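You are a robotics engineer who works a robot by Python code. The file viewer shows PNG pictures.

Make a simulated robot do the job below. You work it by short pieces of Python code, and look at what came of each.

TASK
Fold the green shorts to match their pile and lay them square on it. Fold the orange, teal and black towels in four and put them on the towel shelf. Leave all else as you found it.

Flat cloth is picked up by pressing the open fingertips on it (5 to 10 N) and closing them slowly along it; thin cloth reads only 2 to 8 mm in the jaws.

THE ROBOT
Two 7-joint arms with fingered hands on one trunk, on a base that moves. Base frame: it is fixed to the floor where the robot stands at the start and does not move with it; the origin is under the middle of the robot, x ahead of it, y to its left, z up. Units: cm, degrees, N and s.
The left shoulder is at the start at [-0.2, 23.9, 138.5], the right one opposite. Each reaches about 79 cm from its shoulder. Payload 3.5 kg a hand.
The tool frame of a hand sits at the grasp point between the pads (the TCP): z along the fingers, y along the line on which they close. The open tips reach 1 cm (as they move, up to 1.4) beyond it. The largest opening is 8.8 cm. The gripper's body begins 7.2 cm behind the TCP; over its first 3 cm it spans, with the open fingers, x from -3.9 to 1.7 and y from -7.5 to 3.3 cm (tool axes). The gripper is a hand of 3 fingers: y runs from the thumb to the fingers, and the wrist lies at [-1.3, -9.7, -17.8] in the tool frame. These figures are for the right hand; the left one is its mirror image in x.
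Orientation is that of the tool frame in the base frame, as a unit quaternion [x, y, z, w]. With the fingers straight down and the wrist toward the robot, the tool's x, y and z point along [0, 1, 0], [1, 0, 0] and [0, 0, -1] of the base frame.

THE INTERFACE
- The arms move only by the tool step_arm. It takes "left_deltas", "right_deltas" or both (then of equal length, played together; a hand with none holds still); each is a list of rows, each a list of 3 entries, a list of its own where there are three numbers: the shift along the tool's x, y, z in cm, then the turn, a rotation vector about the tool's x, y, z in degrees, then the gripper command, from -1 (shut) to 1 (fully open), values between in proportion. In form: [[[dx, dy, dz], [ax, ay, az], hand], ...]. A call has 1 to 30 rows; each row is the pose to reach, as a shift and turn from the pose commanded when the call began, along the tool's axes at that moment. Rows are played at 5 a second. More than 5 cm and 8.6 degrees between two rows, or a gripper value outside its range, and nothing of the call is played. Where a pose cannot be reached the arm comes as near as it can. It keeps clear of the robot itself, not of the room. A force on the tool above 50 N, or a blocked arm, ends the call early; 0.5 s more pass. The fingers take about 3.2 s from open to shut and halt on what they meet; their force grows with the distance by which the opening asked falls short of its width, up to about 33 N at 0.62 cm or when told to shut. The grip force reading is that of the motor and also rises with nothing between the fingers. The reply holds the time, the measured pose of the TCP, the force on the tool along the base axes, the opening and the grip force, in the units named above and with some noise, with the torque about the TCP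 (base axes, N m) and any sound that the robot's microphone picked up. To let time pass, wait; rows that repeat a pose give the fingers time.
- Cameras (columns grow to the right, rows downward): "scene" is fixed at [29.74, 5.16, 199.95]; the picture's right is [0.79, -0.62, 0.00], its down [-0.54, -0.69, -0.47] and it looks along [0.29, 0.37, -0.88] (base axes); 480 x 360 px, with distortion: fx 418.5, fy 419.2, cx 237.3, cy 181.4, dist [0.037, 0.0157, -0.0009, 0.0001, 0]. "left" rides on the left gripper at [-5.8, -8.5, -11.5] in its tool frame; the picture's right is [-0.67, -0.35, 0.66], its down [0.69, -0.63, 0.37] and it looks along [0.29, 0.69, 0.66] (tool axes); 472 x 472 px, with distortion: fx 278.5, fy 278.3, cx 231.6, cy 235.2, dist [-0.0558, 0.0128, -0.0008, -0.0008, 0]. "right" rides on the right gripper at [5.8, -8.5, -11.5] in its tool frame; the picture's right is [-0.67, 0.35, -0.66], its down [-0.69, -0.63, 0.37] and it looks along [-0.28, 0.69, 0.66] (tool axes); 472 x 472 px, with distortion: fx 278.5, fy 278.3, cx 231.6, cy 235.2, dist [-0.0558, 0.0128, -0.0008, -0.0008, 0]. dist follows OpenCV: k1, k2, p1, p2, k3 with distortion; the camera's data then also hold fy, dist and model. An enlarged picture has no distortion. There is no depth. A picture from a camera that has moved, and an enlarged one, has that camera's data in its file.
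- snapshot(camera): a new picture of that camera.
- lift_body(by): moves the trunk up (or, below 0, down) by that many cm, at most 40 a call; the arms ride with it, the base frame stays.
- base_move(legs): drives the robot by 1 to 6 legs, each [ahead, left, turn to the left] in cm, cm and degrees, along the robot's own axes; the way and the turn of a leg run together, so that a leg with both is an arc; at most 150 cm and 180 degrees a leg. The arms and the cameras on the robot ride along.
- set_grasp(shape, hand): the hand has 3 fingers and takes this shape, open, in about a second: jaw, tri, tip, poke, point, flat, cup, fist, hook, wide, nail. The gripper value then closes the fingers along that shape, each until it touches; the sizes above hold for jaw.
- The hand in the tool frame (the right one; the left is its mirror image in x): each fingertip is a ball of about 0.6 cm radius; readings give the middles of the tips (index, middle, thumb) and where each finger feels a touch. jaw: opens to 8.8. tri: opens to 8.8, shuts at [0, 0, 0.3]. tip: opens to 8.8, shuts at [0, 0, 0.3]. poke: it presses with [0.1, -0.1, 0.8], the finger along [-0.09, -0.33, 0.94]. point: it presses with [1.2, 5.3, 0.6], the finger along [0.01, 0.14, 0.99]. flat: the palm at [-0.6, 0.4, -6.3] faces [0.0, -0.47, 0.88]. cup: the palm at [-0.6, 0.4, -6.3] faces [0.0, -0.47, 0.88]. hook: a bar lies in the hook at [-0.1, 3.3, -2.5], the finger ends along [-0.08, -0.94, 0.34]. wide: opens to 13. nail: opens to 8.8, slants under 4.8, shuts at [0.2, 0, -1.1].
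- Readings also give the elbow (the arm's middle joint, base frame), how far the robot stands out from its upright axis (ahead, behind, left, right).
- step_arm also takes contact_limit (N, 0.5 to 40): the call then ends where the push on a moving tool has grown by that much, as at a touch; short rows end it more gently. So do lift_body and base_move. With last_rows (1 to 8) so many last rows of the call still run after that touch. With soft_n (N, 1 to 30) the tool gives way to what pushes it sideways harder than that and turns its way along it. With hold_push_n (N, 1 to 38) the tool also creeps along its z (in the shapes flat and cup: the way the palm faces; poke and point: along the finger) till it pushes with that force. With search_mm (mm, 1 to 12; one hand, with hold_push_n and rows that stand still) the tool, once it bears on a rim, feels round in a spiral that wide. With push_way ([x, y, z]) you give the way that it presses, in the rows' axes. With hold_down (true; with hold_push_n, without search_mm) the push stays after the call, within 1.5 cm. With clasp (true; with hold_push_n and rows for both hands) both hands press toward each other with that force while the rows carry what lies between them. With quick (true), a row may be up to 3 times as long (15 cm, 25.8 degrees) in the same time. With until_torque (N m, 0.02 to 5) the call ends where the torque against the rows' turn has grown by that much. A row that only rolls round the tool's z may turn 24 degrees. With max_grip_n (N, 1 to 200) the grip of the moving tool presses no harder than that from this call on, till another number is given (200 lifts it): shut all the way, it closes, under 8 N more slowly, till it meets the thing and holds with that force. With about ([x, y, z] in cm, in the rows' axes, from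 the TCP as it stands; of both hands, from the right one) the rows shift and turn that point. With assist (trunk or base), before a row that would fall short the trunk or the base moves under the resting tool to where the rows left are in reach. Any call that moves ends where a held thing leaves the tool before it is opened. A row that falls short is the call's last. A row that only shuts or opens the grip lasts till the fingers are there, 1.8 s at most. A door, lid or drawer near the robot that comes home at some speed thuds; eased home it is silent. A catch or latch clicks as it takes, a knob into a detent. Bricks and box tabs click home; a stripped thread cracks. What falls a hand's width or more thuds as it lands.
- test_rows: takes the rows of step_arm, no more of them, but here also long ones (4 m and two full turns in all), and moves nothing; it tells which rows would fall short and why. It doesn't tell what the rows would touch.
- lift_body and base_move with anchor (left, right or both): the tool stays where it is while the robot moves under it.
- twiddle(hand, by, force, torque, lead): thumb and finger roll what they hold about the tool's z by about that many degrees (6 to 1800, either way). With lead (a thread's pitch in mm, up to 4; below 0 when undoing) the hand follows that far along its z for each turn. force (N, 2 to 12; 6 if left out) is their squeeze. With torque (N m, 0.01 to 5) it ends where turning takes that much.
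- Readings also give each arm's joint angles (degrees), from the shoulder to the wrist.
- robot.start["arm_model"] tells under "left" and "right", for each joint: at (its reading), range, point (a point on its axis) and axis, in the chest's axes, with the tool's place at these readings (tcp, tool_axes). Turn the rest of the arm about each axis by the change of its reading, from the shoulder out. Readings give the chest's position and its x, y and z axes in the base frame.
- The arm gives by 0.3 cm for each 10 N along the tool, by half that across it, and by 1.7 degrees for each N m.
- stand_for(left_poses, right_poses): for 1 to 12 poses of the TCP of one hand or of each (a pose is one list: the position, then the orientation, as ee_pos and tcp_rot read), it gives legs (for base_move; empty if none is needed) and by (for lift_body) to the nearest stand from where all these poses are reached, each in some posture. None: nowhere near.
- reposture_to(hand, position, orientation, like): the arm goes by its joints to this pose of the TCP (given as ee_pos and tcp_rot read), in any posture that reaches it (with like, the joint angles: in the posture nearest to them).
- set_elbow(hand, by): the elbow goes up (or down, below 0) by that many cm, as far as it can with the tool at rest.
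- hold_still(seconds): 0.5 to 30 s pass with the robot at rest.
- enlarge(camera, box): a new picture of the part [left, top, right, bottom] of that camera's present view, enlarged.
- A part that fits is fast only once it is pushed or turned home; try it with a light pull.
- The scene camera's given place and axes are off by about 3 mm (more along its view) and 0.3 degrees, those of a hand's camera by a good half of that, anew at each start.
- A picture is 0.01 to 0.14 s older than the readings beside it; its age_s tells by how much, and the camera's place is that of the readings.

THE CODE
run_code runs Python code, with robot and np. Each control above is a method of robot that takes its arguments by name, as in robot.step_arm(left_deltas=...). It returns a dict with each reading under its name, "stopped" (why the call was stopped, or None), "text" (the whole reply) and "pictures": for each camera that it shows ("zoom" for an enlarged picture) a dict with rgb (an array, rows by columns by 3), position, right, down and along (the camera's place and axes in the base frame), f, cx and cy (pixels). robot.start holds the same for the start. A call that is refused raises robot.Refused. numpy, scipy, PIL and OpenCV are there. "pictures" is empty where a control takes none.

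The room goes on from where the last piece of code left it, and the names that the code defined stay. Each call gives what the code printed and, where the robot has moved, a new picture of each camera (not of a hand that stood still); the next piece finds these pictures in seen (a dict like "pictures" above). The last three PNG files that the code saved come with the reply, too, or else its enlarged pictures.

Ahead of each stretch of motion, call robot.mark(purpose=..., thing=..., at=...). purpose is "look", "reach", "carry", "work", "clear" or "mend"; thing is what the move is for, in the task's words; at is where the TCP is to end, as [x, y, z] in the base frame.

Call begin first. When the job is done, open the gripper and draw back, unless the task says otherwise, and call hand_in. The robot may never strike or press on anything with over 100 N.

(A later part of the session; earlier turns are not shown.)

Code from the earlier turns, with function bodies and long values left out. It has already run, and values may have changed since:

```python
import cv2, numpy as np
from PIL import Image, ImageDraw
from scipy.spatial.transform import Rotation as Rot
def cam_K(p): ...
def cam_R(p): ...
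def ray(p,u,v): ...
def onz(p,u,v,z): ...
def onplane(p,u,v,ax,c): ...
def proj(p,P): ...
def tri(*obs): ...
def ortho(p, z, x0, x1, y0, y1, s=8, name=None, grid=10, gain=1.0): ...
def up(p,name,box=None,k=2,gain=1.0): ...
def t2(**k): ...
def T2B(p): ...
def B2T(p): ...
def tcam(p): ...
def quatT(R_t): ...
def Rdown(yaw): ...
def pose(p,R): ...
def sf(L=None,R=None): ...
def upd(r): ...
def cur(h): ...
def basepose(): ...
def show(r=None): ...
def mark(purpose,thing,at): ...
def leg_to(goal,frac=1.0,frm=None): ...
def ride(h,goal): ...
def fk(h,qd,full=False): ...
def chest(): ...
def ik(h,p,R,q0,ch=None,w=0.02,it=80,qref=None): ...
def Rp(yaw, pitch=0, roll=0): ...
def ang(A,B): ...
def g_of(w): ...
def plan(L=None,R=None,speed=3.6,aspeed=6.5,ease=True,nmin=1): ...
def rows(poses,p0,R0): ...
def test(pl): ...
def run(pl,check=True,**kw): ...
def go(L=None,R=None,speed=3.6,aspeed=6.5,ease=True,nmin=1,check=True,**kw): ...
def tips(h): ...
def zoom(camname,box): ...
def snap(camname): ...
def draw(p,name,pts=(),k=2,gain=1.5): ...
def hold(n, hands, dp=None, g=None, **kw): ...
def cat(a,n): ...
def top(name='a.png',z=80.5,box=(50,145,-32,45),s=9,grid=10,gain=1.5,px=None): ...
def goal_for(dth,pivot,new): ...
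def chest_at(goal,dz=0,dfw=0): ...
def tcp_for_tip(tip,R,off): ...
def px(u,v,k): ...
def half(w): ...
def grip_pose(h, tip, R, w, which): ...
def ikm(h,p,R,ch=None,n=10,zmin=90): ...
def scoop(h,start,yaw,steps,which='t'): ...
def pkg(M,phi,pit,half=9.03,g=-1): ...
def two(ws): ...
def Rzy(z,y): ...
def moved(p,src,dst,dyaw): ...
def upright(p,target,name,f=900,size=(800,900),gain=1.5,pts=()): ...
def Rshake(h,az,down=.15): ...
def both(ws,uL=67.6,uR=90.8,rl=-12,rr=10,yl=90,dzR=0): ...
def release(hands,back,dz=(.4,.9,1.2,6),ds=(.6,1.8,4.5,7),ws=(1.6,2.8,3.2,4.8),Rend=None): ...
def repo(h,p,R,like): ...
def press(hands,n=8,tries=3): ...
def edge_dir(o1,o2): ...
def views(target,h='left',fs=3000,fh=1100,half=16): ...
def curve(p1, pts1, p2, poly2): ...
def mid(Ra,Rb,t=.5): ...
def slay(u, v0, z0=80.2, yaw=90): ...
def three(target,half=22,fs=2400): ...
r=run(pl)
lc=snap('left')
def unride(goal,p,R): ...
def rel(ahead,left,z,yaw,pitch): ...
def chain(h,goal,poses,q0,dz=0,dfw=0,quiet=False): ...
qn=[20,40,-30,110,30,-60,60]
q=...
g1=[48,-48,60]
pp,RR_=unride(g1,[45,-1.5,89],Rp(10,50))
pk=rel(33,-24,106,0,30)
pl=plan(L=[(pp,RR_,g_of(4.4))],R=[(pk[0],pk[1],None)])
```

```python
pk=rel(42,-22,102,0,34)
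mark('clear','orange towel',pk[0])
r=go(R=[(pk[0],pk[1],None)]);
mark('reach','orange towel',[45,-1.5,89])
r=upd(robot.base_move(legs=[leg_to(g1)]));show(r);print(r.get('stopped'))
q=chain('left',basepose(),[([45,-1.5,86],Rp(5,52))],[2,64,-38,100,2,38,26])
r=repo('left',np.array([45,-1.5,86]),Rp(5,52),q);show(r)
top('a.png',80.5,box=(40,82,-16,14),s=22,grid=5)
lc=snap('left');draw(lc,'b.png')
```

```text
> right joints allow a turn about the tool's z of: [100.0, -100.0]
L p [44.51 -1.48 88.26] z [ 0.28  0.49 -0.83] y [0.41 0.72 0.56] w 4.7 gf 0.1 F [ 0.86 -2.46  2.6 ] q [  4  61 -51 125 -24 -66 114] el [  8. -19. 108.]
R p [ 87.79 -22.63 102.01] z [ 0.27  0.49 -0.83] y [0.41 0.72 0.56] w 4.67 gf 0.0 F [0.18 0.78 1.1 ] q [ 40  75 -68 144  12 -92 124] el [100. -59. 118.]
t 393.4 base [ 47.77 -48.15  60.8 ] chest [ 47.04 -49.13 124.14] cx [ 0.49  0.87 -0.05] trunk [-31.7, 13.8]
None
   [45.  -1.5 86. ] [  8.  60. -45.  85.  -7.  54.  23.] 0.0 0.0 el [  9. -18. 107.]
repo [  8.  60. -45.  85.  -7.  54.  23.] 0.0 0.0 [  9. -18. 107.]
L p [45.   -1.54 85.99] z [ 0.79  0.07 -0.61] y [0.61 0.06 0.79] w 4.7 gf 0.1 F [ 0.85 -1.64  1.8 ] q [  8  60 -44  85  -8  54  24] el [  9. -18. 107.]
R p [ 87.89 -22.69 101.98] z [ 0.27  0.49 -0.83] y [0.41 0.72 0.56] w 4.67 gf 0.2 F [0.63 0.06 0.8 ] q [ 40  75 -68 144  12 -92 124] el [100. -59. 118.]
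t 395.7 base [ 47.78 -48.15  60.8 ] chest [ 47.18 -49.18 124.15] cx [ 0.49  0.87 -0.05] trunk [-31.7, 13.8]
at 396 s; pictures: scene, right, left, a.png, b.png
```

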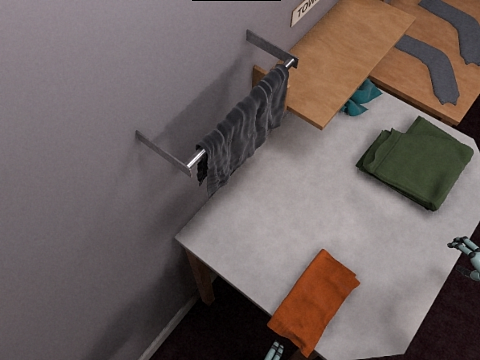

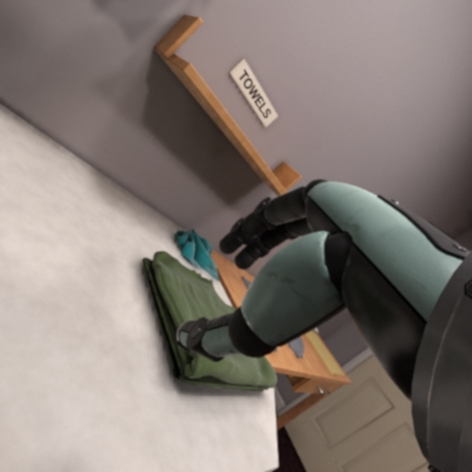

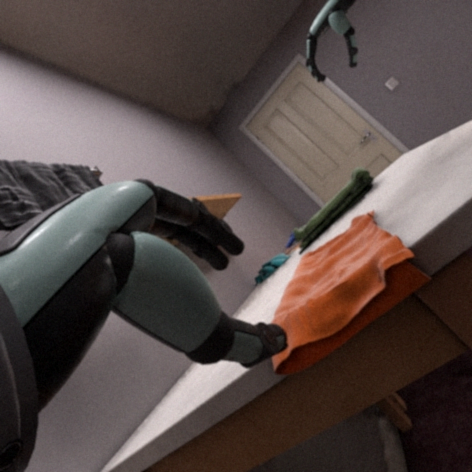

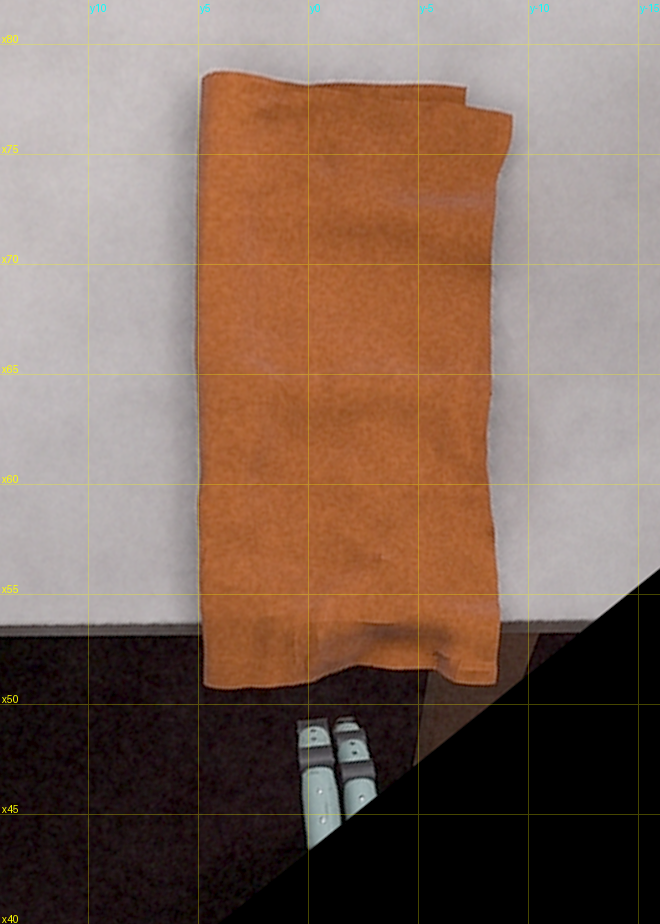

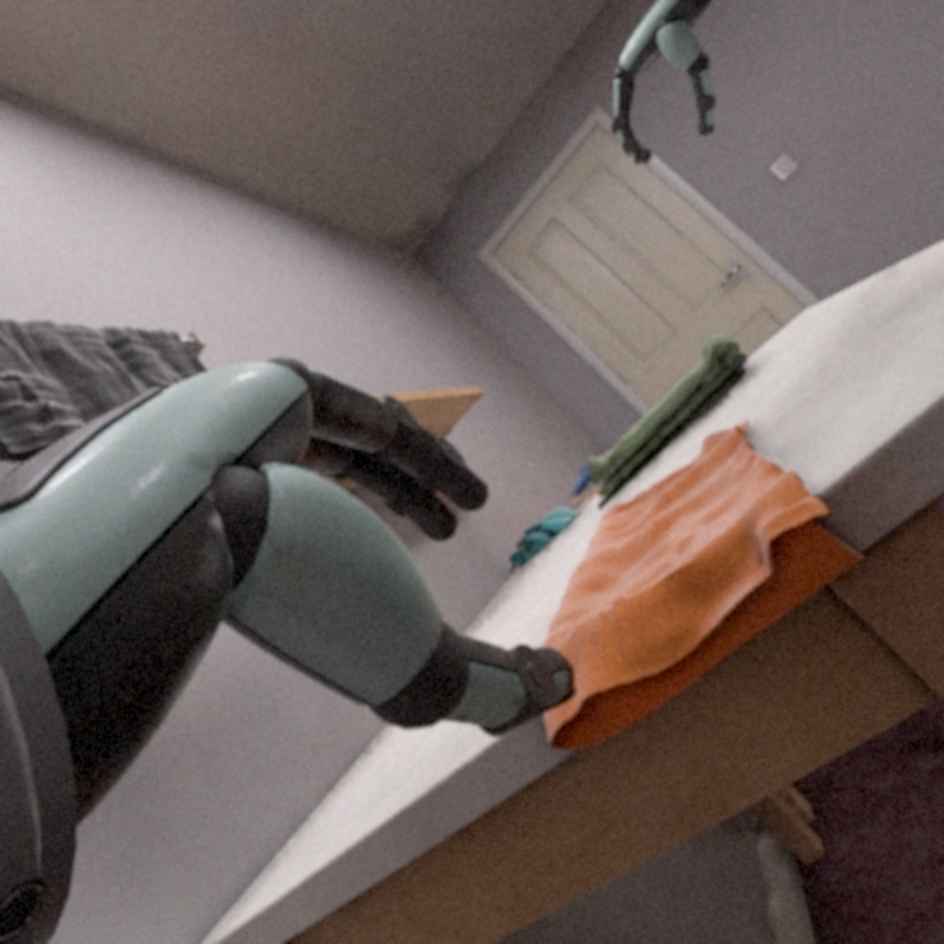

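```python
ul=upright(lc,[52,-1.5,79.5],'b.png',f=1400,size=(1000,600))
for nm,pts in (('low',[(862,557),(780,615),(720,662),(650,715),(575,748)]),('top',[(828,513),(770,570),(700,640),(610,688)]),('tabletop',[(870,465),(920,425),(470,755)]),('tablelow',[(900,530),(480,810)])):
    for q in pts:
        o,w=ray(lc,*px(*q,2));print(nm,[(o+w*(u-o[0])/w[0]).round(1).tolist() for u in ((51,51.6,52.2) if nm in('low','top') else (53.3,))])
```

```text
low [[51.0, -8.6, 78.3], [51.6, -8.6, 78.1], [52.2, -8.6, 77.8]]
low [[51.0, -5.5, 78.3], [51.6, -5.4, 78.1], [52.2, -5.3, 77.8]]
low [[51.0, -2.9, 78.2], [51.6, -2.7, 77.9], [52.2, -2.5, 77.7]]
low [[51.0, 0.5, 78.0], [51.6, 0.8, 77.8], [52.2, 1.0, 77.5]]
low [[51.0, 3.9, 78.6], [51.6, 4.2, 78.3], [52.2, 4.6, 78.1]]
top [[51.0, -8.8, 80.0], [51.6, -8.8, 79.8], [52.2, -8.8, 79.7]]
top [[51.0, -6.3, 79.7], [51.6, -6.2, 79.5], [52.2, -6.1, 79.3]]
top [[51.0, -2.9, 79.2], [51.6, -2.7, 79.0], [52.2, -2.5, 78.8]]
top [[51.0, 0.9, 79.7], [51.6, 1.2, 79.5], [52.2, 1.5, 79.3]]
tabletop [[53.3, -10.9, 79.7]]
tabletop [[53.3, -12.8, 79.7]]
tabletop [[53.3, 9.9, 80.1]]
tablelow [[53.3, -10.1, 77.4]]
tablelow [[53.3, 11.7, 77.7]]
at 396 s; pictures: b.png
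```

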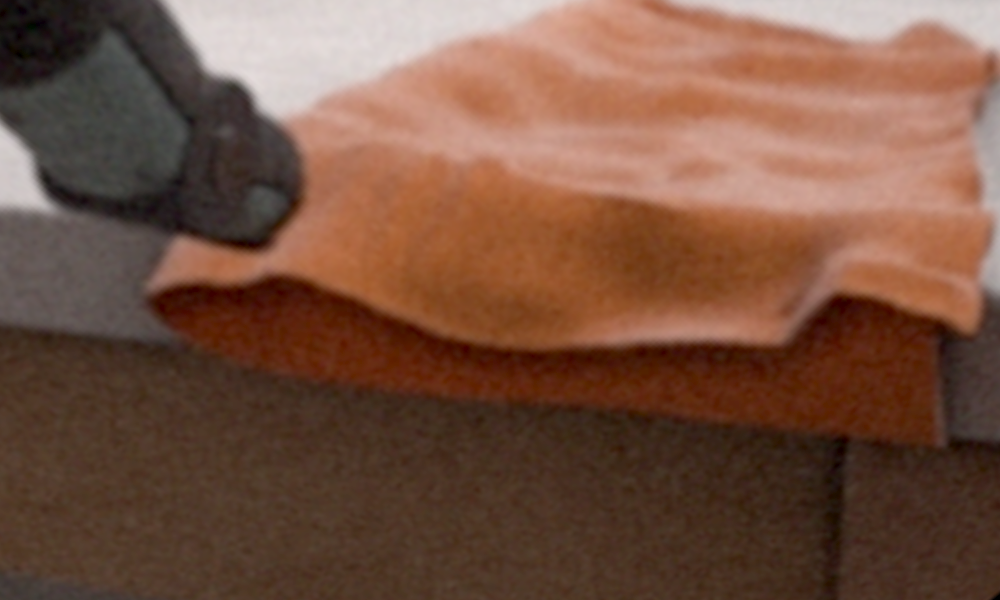

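```python
def tp(h,uvz,R,w): return (grip_pose(h,uvz,R,w,'t'),R,g_of(w))
R60=Rp(0,60);v=-1.8
mark('reach','orange towel',[53,v,81.5])
W=[tp('left',[47,v,78],Rp(0,58),5.4),tp('left',[50,v,76.5],R60,5.4),tp('left',[52.35,v,76.7],R60,5.4),tp('left',[52.45,v,79],R60,4.2),tp('left',[52.5,v,80.7],R60,3.0),tp('left',[53.1,v,81.1],R60,2.6)]
pl=plan(L=W,speed=1.3);print(test(pl),len(pl['left']))
r=run(pl,contact_limit=12);show(r);print(tips('left'))
lc=snap('left');ul=upright(lc,[53,v,81],'b.png',f=1100,size=(1000,700))
top('a.png',81,box=(44,66,-12,10),s=32,grid=5)
```

```text
every row is in reach 13
> left joints allow a turn about the tool's z of: [200.0, -140.0]
L p [53.82 -1.8  82.89] z [ 0.86  0.   -0.5 ] y [ 0.5  -0.    0.86] w 2.61 gf 0.1 F [-0.07 -1.63  1.  ] q [ 19  42 -49  66 -15  65  19] el [ 18. -16. 102.]
R p [ 87.93 -22.7  101.97] z [ 0.27  0.49 -0.83] y [0.41 0.72 0.56] w 4.67 gf 0.1 F [0.73 0.03 0.7 ] q [ 40  75 -68 144  12 -92 124] el [100. -59. 118.]
t 403.0 base [ 47.78 -48.15  60.8 ] chest [ 47.23 -49.16 124.15] cx [ 0.49  0.87 -0.05] trunk [-31.7, 13.8]
[[54.98 -2.26 84.41]
 [55.05 -0.97 84.42]
 [53.12 -1.79 81.01]]
at 403 s; pictures: scene, left, b.png, a.png
```

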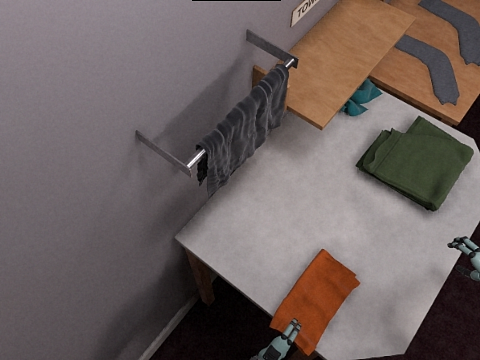

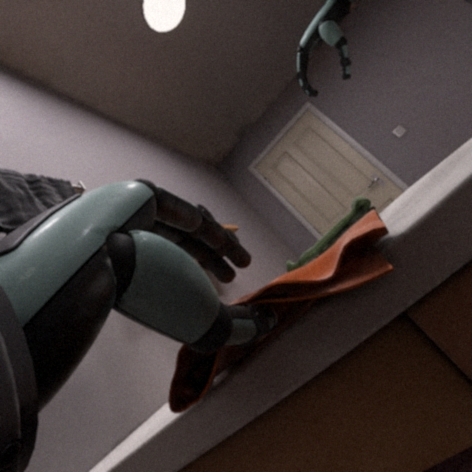

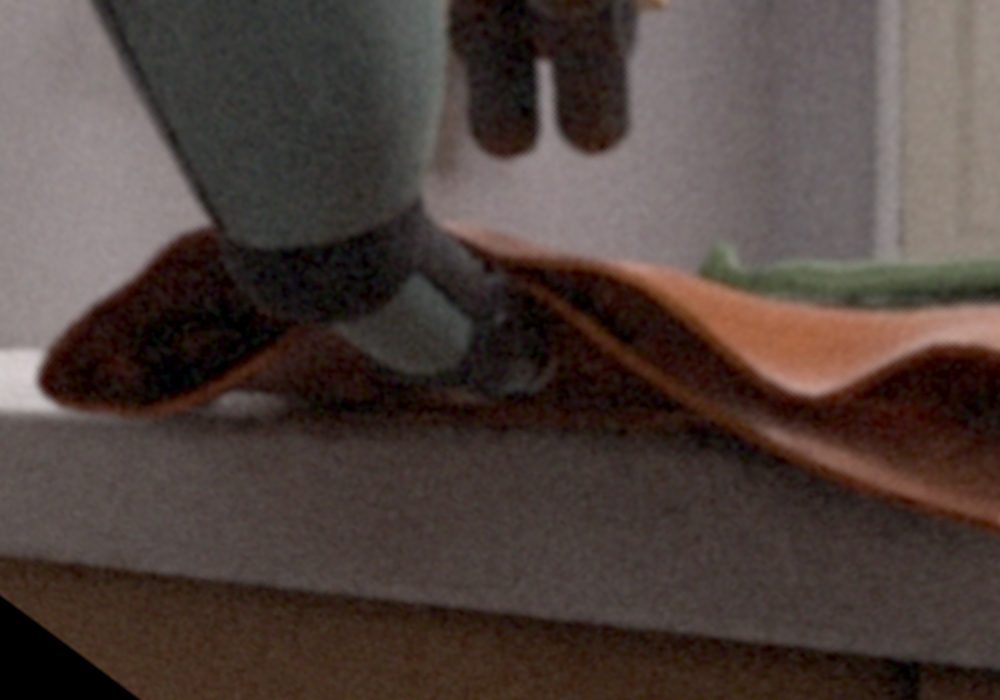

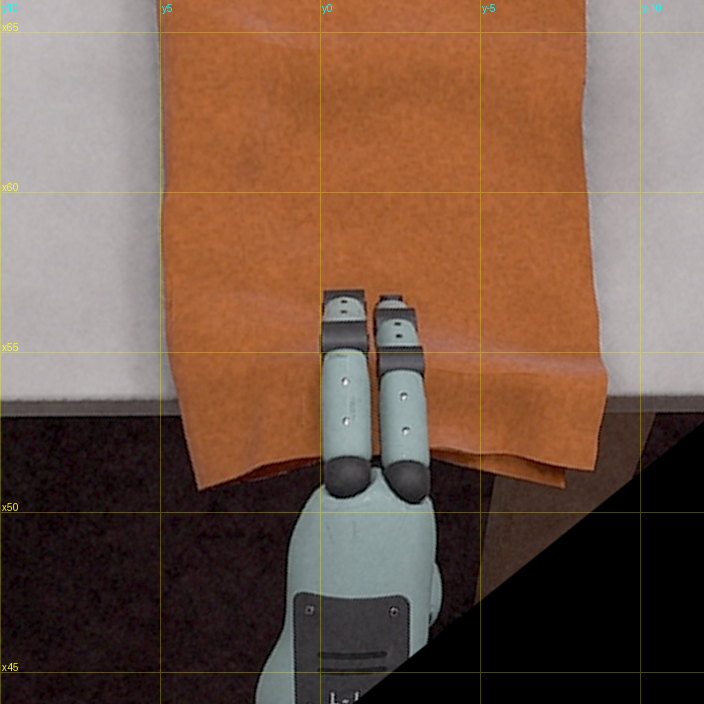

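```python
th=np.array(tips('left')[2])
k=[tp('left',th+np.array([0,0,.35])*s,R60,2.6*(1-s)) for s in np.linspace(1/6,1,6)]
r=run({'left':k+[k[-1]]*4},max_grip_n=14);show(r)
mark('carry','orange towel',[63,-2,112])
pl=plan(L=[([54,v,88],Rp(0,55),None),([58,v,100],Rp(8,42),None),([63,v,112],Rp(25,30),None)],speed=2.4)
print(test(pl))
r=run(pl);show(r)
us,lc,rc=three([63,v,100])
```

```text
> left joints allow a turn about the tool's z of: [200.0, -150.0]
L p [53.21 -1.79 82.07] z [ 0.87  0.   -0.5 ] y [0.5  0.   0.87] w 0.0 gf 13.7 F [ 1.14 -1.71  0.5 ] q [ 19  42 -50  63 -16  68  18] el [ 18. -16. 102.]
R p [ 87.92 -22.7  101.97] z [ 0.27  0.49 -0.83] y [0.41 0.72 0.56] w 4.67 gf 0.2 F [0.73 0.03 0.7 ] q [ 40  75 -68 144  12 -92 124] el [100. -59. 118.]
t 405.1 base [ 47.78 -48.15  60.8 ] chest [ 47.22 -49.17 124.15] cx [ 0.49  0.87 -0.05] trunk [-31.7, 13.8]
every row is in reach
> left joints allow a turn about the tool's z of: [30.0, -70.0]
L p [ 62.93  -1.9  112.  ] z [ 0.45  0.21 -0.87] y [0.79 0.36 0.5 ] w 0.0 gf 14.2 F [-0.34 -0.13  0.6 ] q [ 62  69 -58 130  44 -51  75] el [ 18.  -5. 123.]
R p [ 87.94 -22.71 101.96] z [ 0.27  0.49 -0.83] y [0.41 0.72 0.56] w 4.67 gf 0.0 F [ 0.8  -0.09  0.3 ] q [ 40  75 -68 144  12 -92 124] el [100. -59. 118.]
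t 408.8 base [ 47.78 -48.15  60.8 ] chest [ 47.27 -49.14 124.15] cx [ 0.49  0.87 -0.05] trunk [-31.7, 13.8]
at 411 s; pictures: scene, left, a.png, b.png, c.png
```

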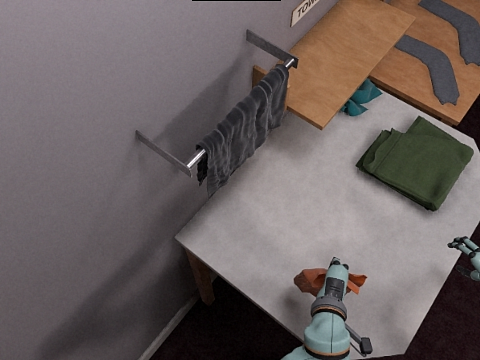

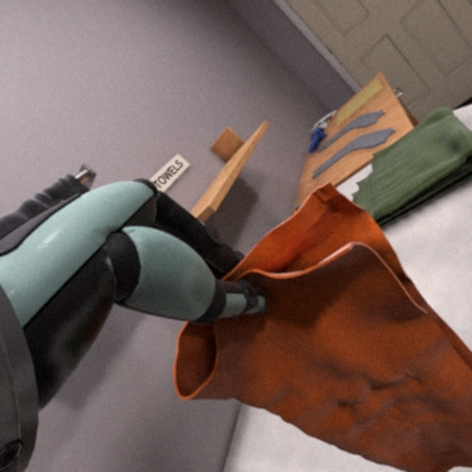

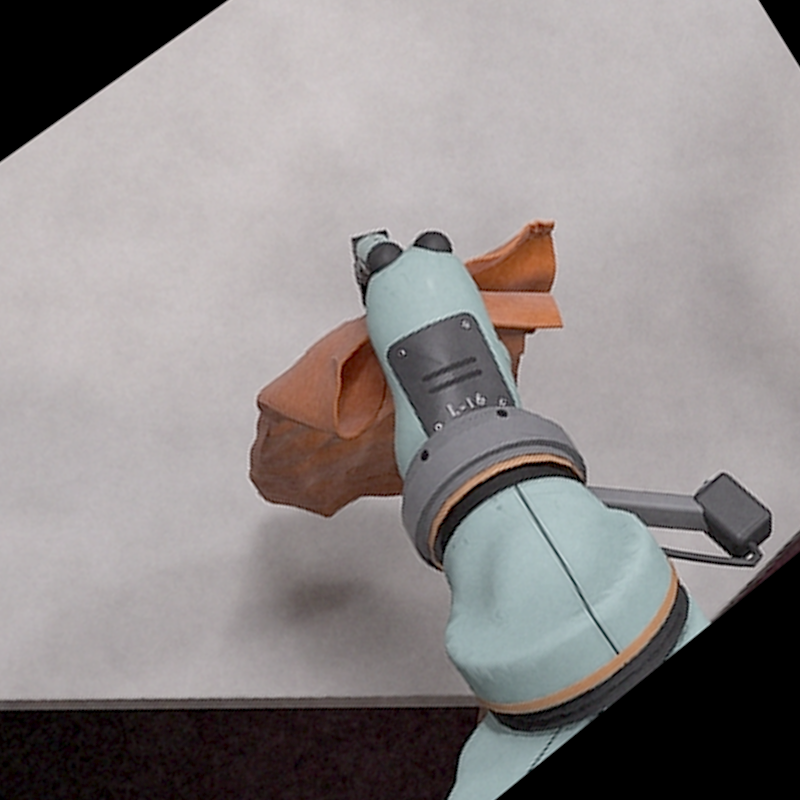

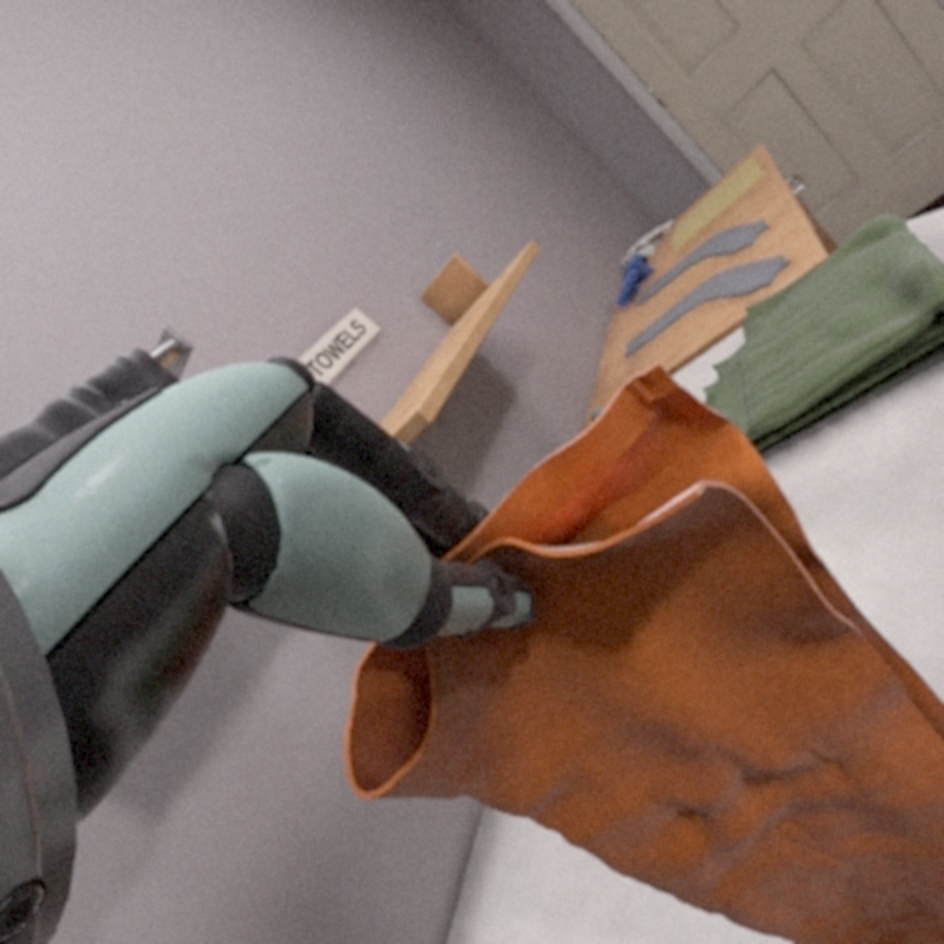

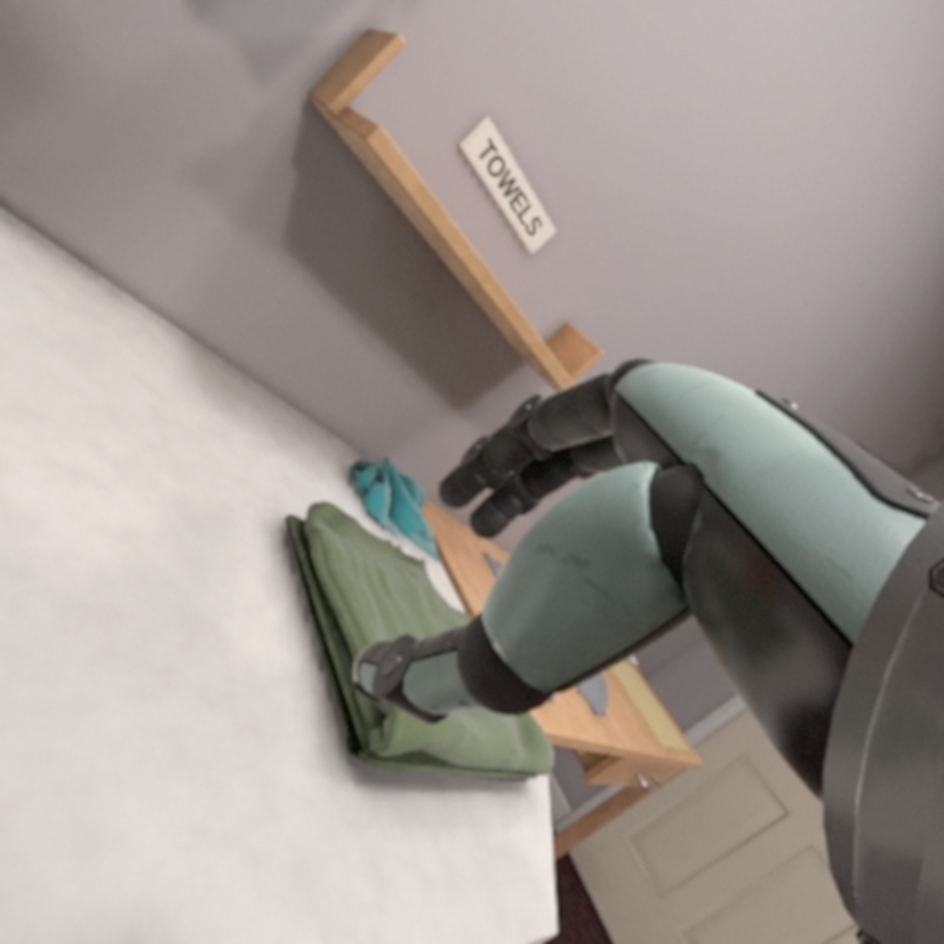

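```python
g2=[125,-45.5,55]
mark('carry','orange towel',[131.5,9,136])
r=upd(robot.lift_body(by=13));show(r)
pp,RR_=unride(g2,[131.5,9,136],Rp(90,40));print(pp)
pl=plan(L=[(pp,RR_,None)],aspeed=6);print(test(pl))
r=run(pl)
print(leg_to(g2))
r=upd(robot.base_move(legs=[leg_to(g2)]));show(r);print(r.get('stopped'))
def shelf(name='a.png',box=(90,145,12,44),s=16,z=114): return top(name,z,box=box,s=s,grid=5)
shelf();lc=snap('left');draw(lc,'b.png')
```

```text
L p [ 62.93  -1.81 124.9 ] z [ 0.46  0.22 -0.86] y [0.78 0.36 0.51] w 0.0 gf 13.5 F [ 0.28 -2.32  0.2 ] q [ 49  60 -45 126  50 -55  62] el [ 18.  -7. 130.]
R p [ 87.88 -22.65 114.85] z [ 0.27  0.49 -0.83] y [0.41 0.72 0.56] w 4.67 gf 0.1 F [0.17 0.27 0.7 ] q [  3  42 -24 139  12 -78  73] el [ 88. -65. 115.]
t 413.8 base [ 47.78 -48.15  60.8 ] chest [ 46.4  -50.55 137.3 ] cx [ 0.49  0.87 -0.  ] trunk [-44.7, 0.8]
[ 48.74   6.73 136.  ]
every row is in reach
> left joints allow a turn about the tool's z of: [350.0, -80.0]
[43.30146080017703, -64.03553490584186, -5.799999999999997]
STOPPED: stopped in leg 1: the robot was blocked (the scanner: something stands in the base's way); the commanded pose is now the measured one
L p [ 69.74   8.15 136.13] z [-0.05  0.64 -0.77] y [-0.05  0.77  0.64] w 0.0 gf 14.1 F [-1.42 -2.13  0.3 ] q [  48   32  -21  128   52 -162  116] el [ 50.  -6. 123.]
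R p [108.11 -22.32 114.99] z [ 0.29  0.48 -0.83] y [0.43 0.71 0.56] w 4.67 gf 0.0 F [0.23 0.56 1.6 ] q [  3  43 -23 139  12 -78  73] el [107. -65. 115.]
t 423.9 base [ 67.21 -46.56  59.  ] chest [ 65.94 -49.05 137.25] cx [ 0.51  0.86 -0.  ] trunk [-44.7, 0.8]
stopped in leg 1: the robot was blocked (the scanner: something stands in the base's way); the commanded pose is now the measured one
at 424 s; pictures: scene, right, left, a.png, b.png
```

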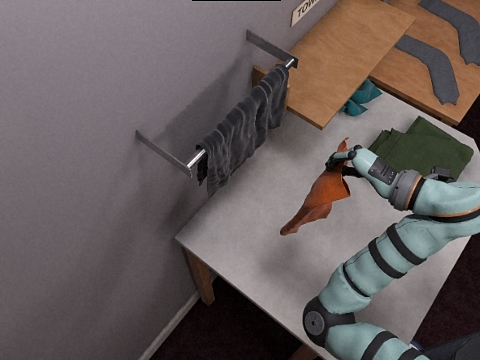

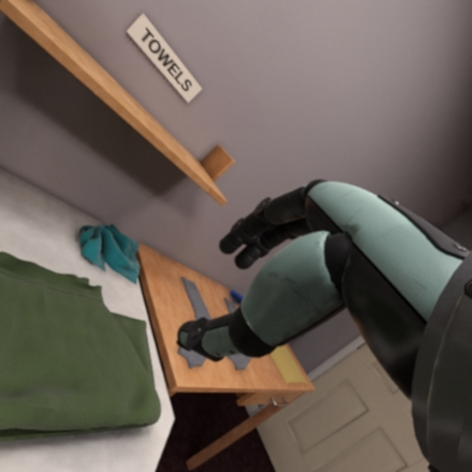

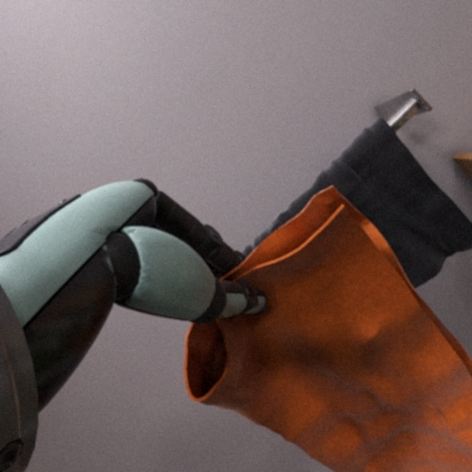

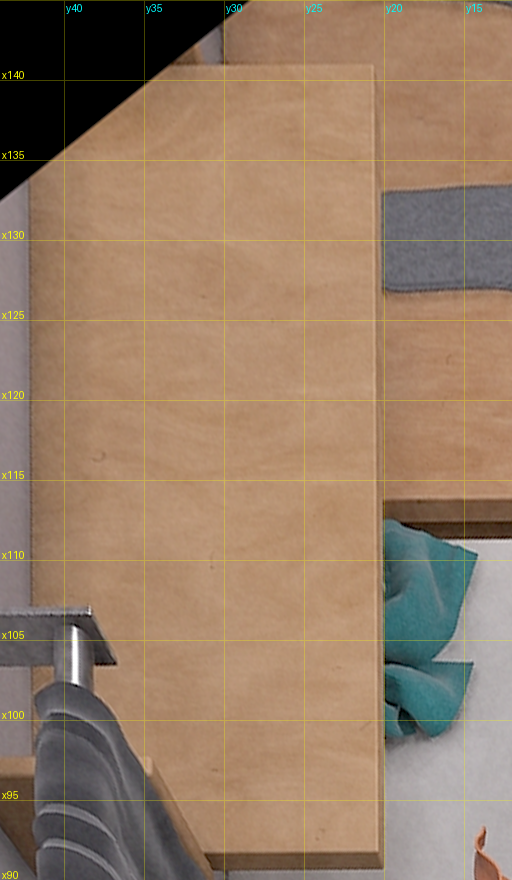

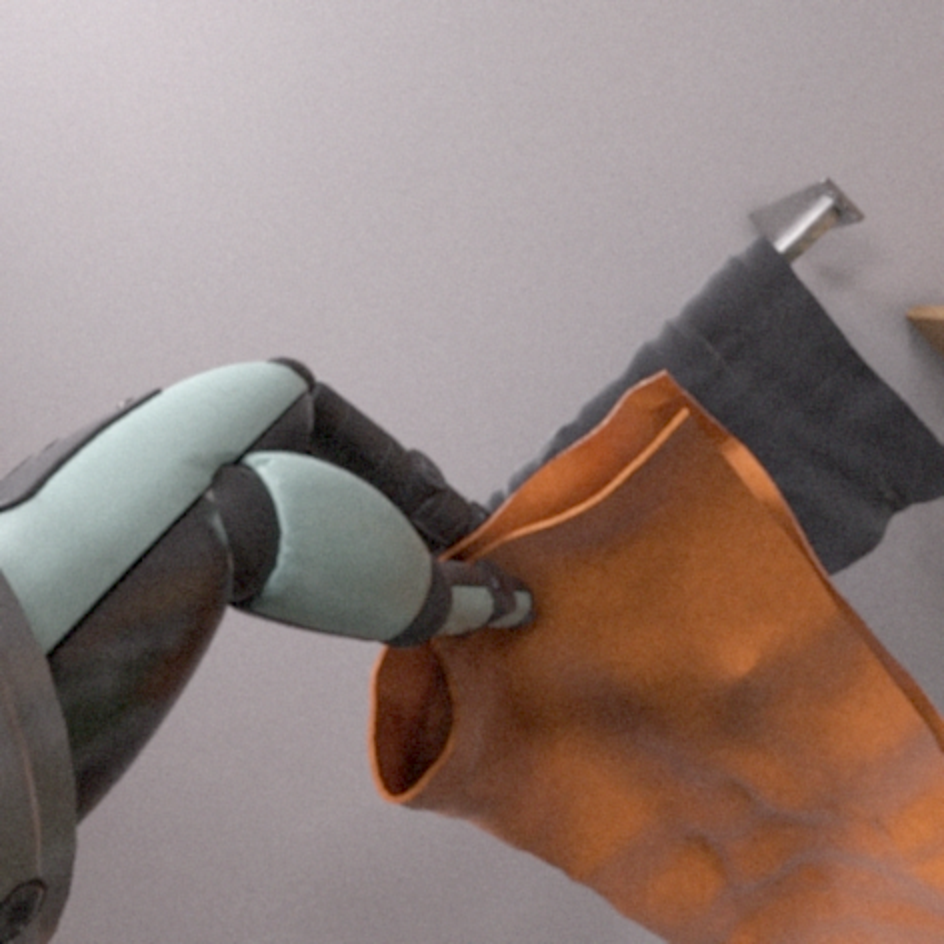

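```python
mark('carry','orange towel',[131.5,9,136])
ga=[71,-51,59]
r=upd(robot.base_move(legs=[leg_to(ga),leg_to(g2,frm=ga)]));show(r);print(r.get('stopped'))
shelf();lc=snap('left');draw(lc,'b.png')
```

```text
STOPPED: stopped in leg 2: the robot was blocked (the scanner: something stands in the base's way); the commanded pose is now the measured one
L p [ 81.72   4.74 136.13] z [-0.05  0.64 -0.77] y [-0.05  0.77  0.64] w 0.0 gf 13.6 F [-0.8  -1.66 -0.6 ] q [  48   32  -21  128   52 -162  116] el [ 62.  -9. 123.]
R p [119.83 -26.04 114.99] z [ 0.29  0.48 -0.83] y [0.43 0.71 0.56] w 4.67 gf 0.2 F [ 0.56 -0.23  0.6 ] q [  3  43 -23 139  12 -78  73] el [119. -68. 115.]
t 429.4 base [ 78.5  -49.98  58.9 ] chest [ 77.44 -52.43 137.25] cx [ 0.52  0.85 -0.  ] trunk [-44.7, 0.8]
stopped in leg 2: the robot was blocked (the scanner: something stands in the base's way); the commanded pose is now the measured one
at 430 s; pictures: scene, right, left, a.png, b.png
```

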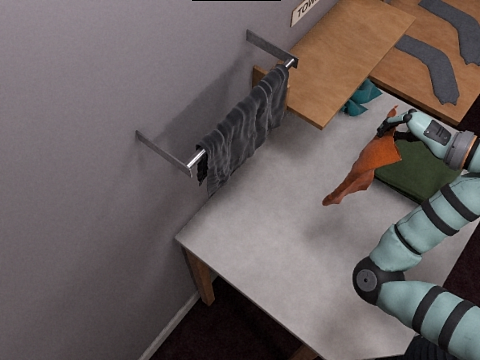

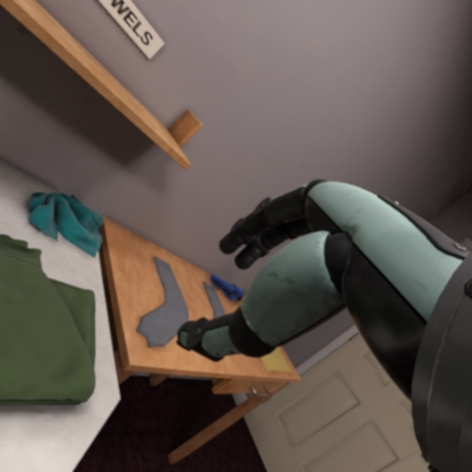

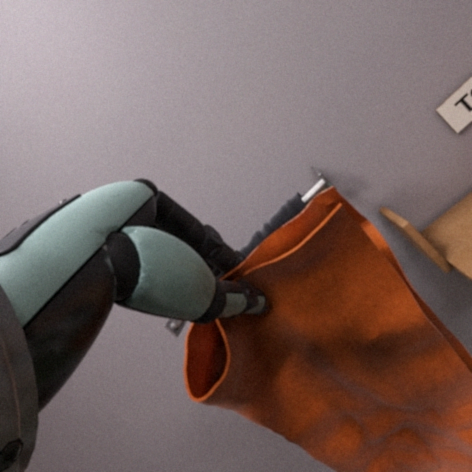

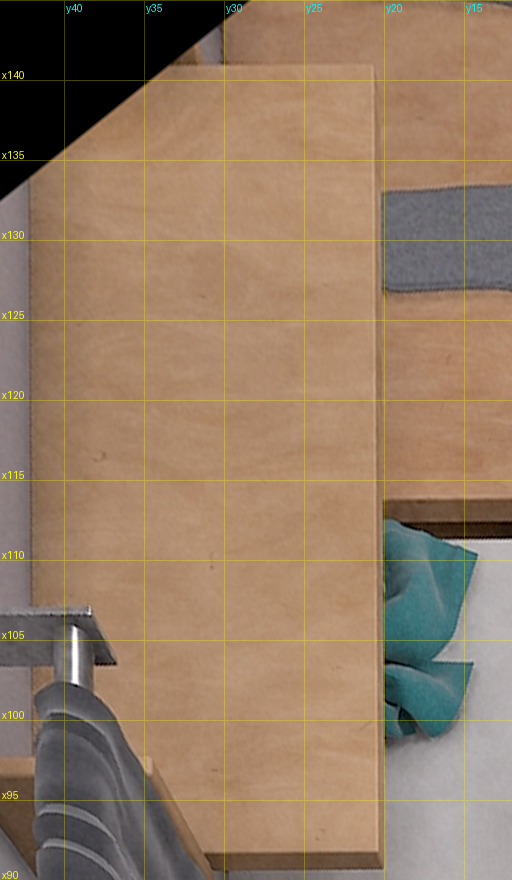

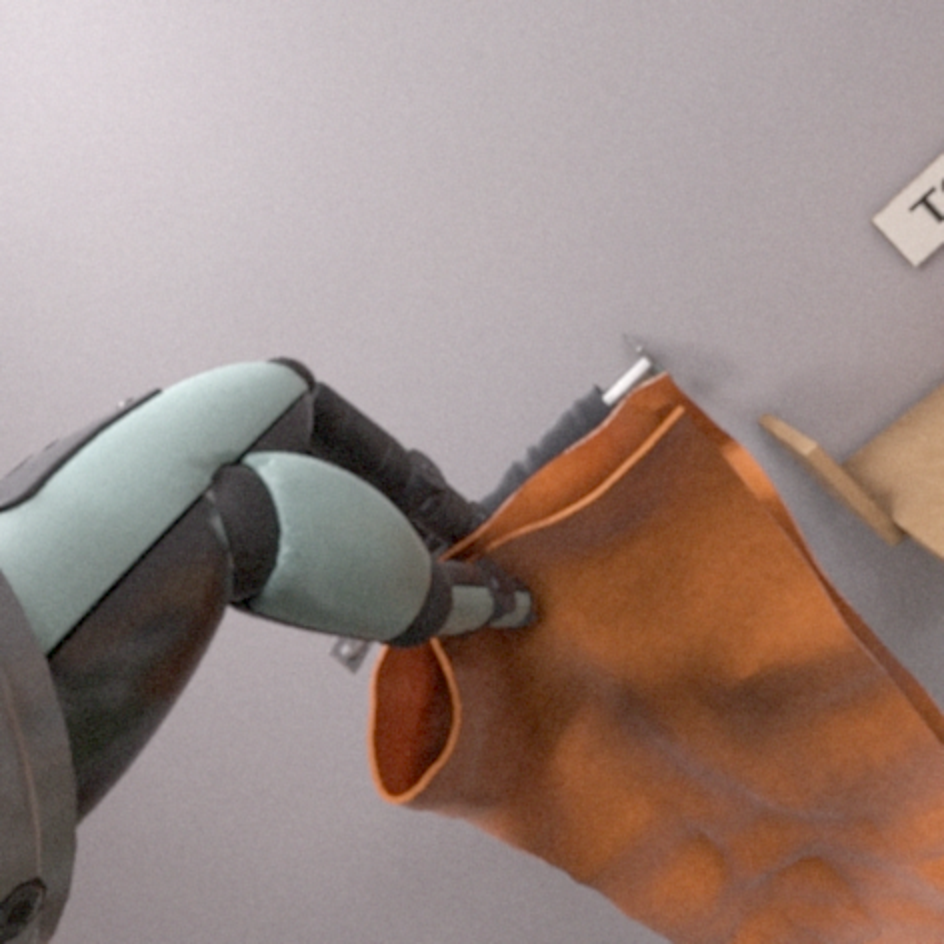

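```python
st=robot.start['pictures']
ims=[st[k]['rgb'] for k in ('left','right')]
Image.fromarray((255*(np.hstack(ims)/255.)**(1/2.2)).astype(np.uint8)).resize((1416,708)).save('a.png')
z=zoom('scene',[380,200,480,360]);draw(z,'b.png',k=2,gain=2.4)
Image.fromarray((255*(st['scene']['rgb']/255.)**(1/2.4)).astype(np.uint8)).resize((1200,900),Image.BICUBIC).save('c.png')
print(r['text'])
```

```text
time_s: 429.4
left_ee_pos: [78.48, 23.28, 136.13]
left_tcp_rot: [-0.138, 0.93, 0.336, -0.052]
left_contact_force: [-0.4, -1.8, -0.6]
left_ft_torque: [-0.02, 0.26, -0.02]
left_width: 0.0
left_grasp_force: 13.6
left_shape: jaw
left_fingertips: [[-0.51, 0.31, 0.47], [0.62, 0.21, 0.54], [-0.08, -0.76, 0.38]]
left_joint angles: [48.2, 31.9, -20.7, 127.9, 52.4, -162.4, 116.0]
left_elbow: [62.7, 5.2, 123.21]
right_ee_pos: [122.61, 2.01, 114.99]
right_tcp_rot: [0.151, 0.944, 0.29, 0.046]
right_contact_force: [0.6, -0.1, 0.6]
right_ft_torque: [0.05, 0.16, 0.19]
right_width: 4.67
right_grasp_force: 0.2
right_shape: jaw
right_fingertips: [[0.47, 3.05, 0.25], [-0.87, 2.99, 0.29], [-0.06, -2.98, 0.3]]
right_joint angles: [3.0, 42.6, -23.4, 139.1, 12.5, -77.8, 73.3]
right_elbow: [131.2, -39.3, 114.6]
the trunk leant on something, up to 8 N
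trunk travel left (down, up): [-44.7, 0.8]
robot x, y, heading: [87.84, -30.73, 72.1]
stands out: [50.0, 26.0, 43.0, 51.0]
chest position: [87.37, -33.36, 137.25]
chest axes: [[0.3115, 0.9503, -0.0018], [-0.9503, 0.3115, 0.0003], [0.0009, 0.0016, 1.0]]
stops so far: 2
stopped in leg 2: the robot was blocked (the scanner: something stands in the base's way); the commanded pose is now the measured one
at 430 s; pictures: a.png, b.png, c.png
```

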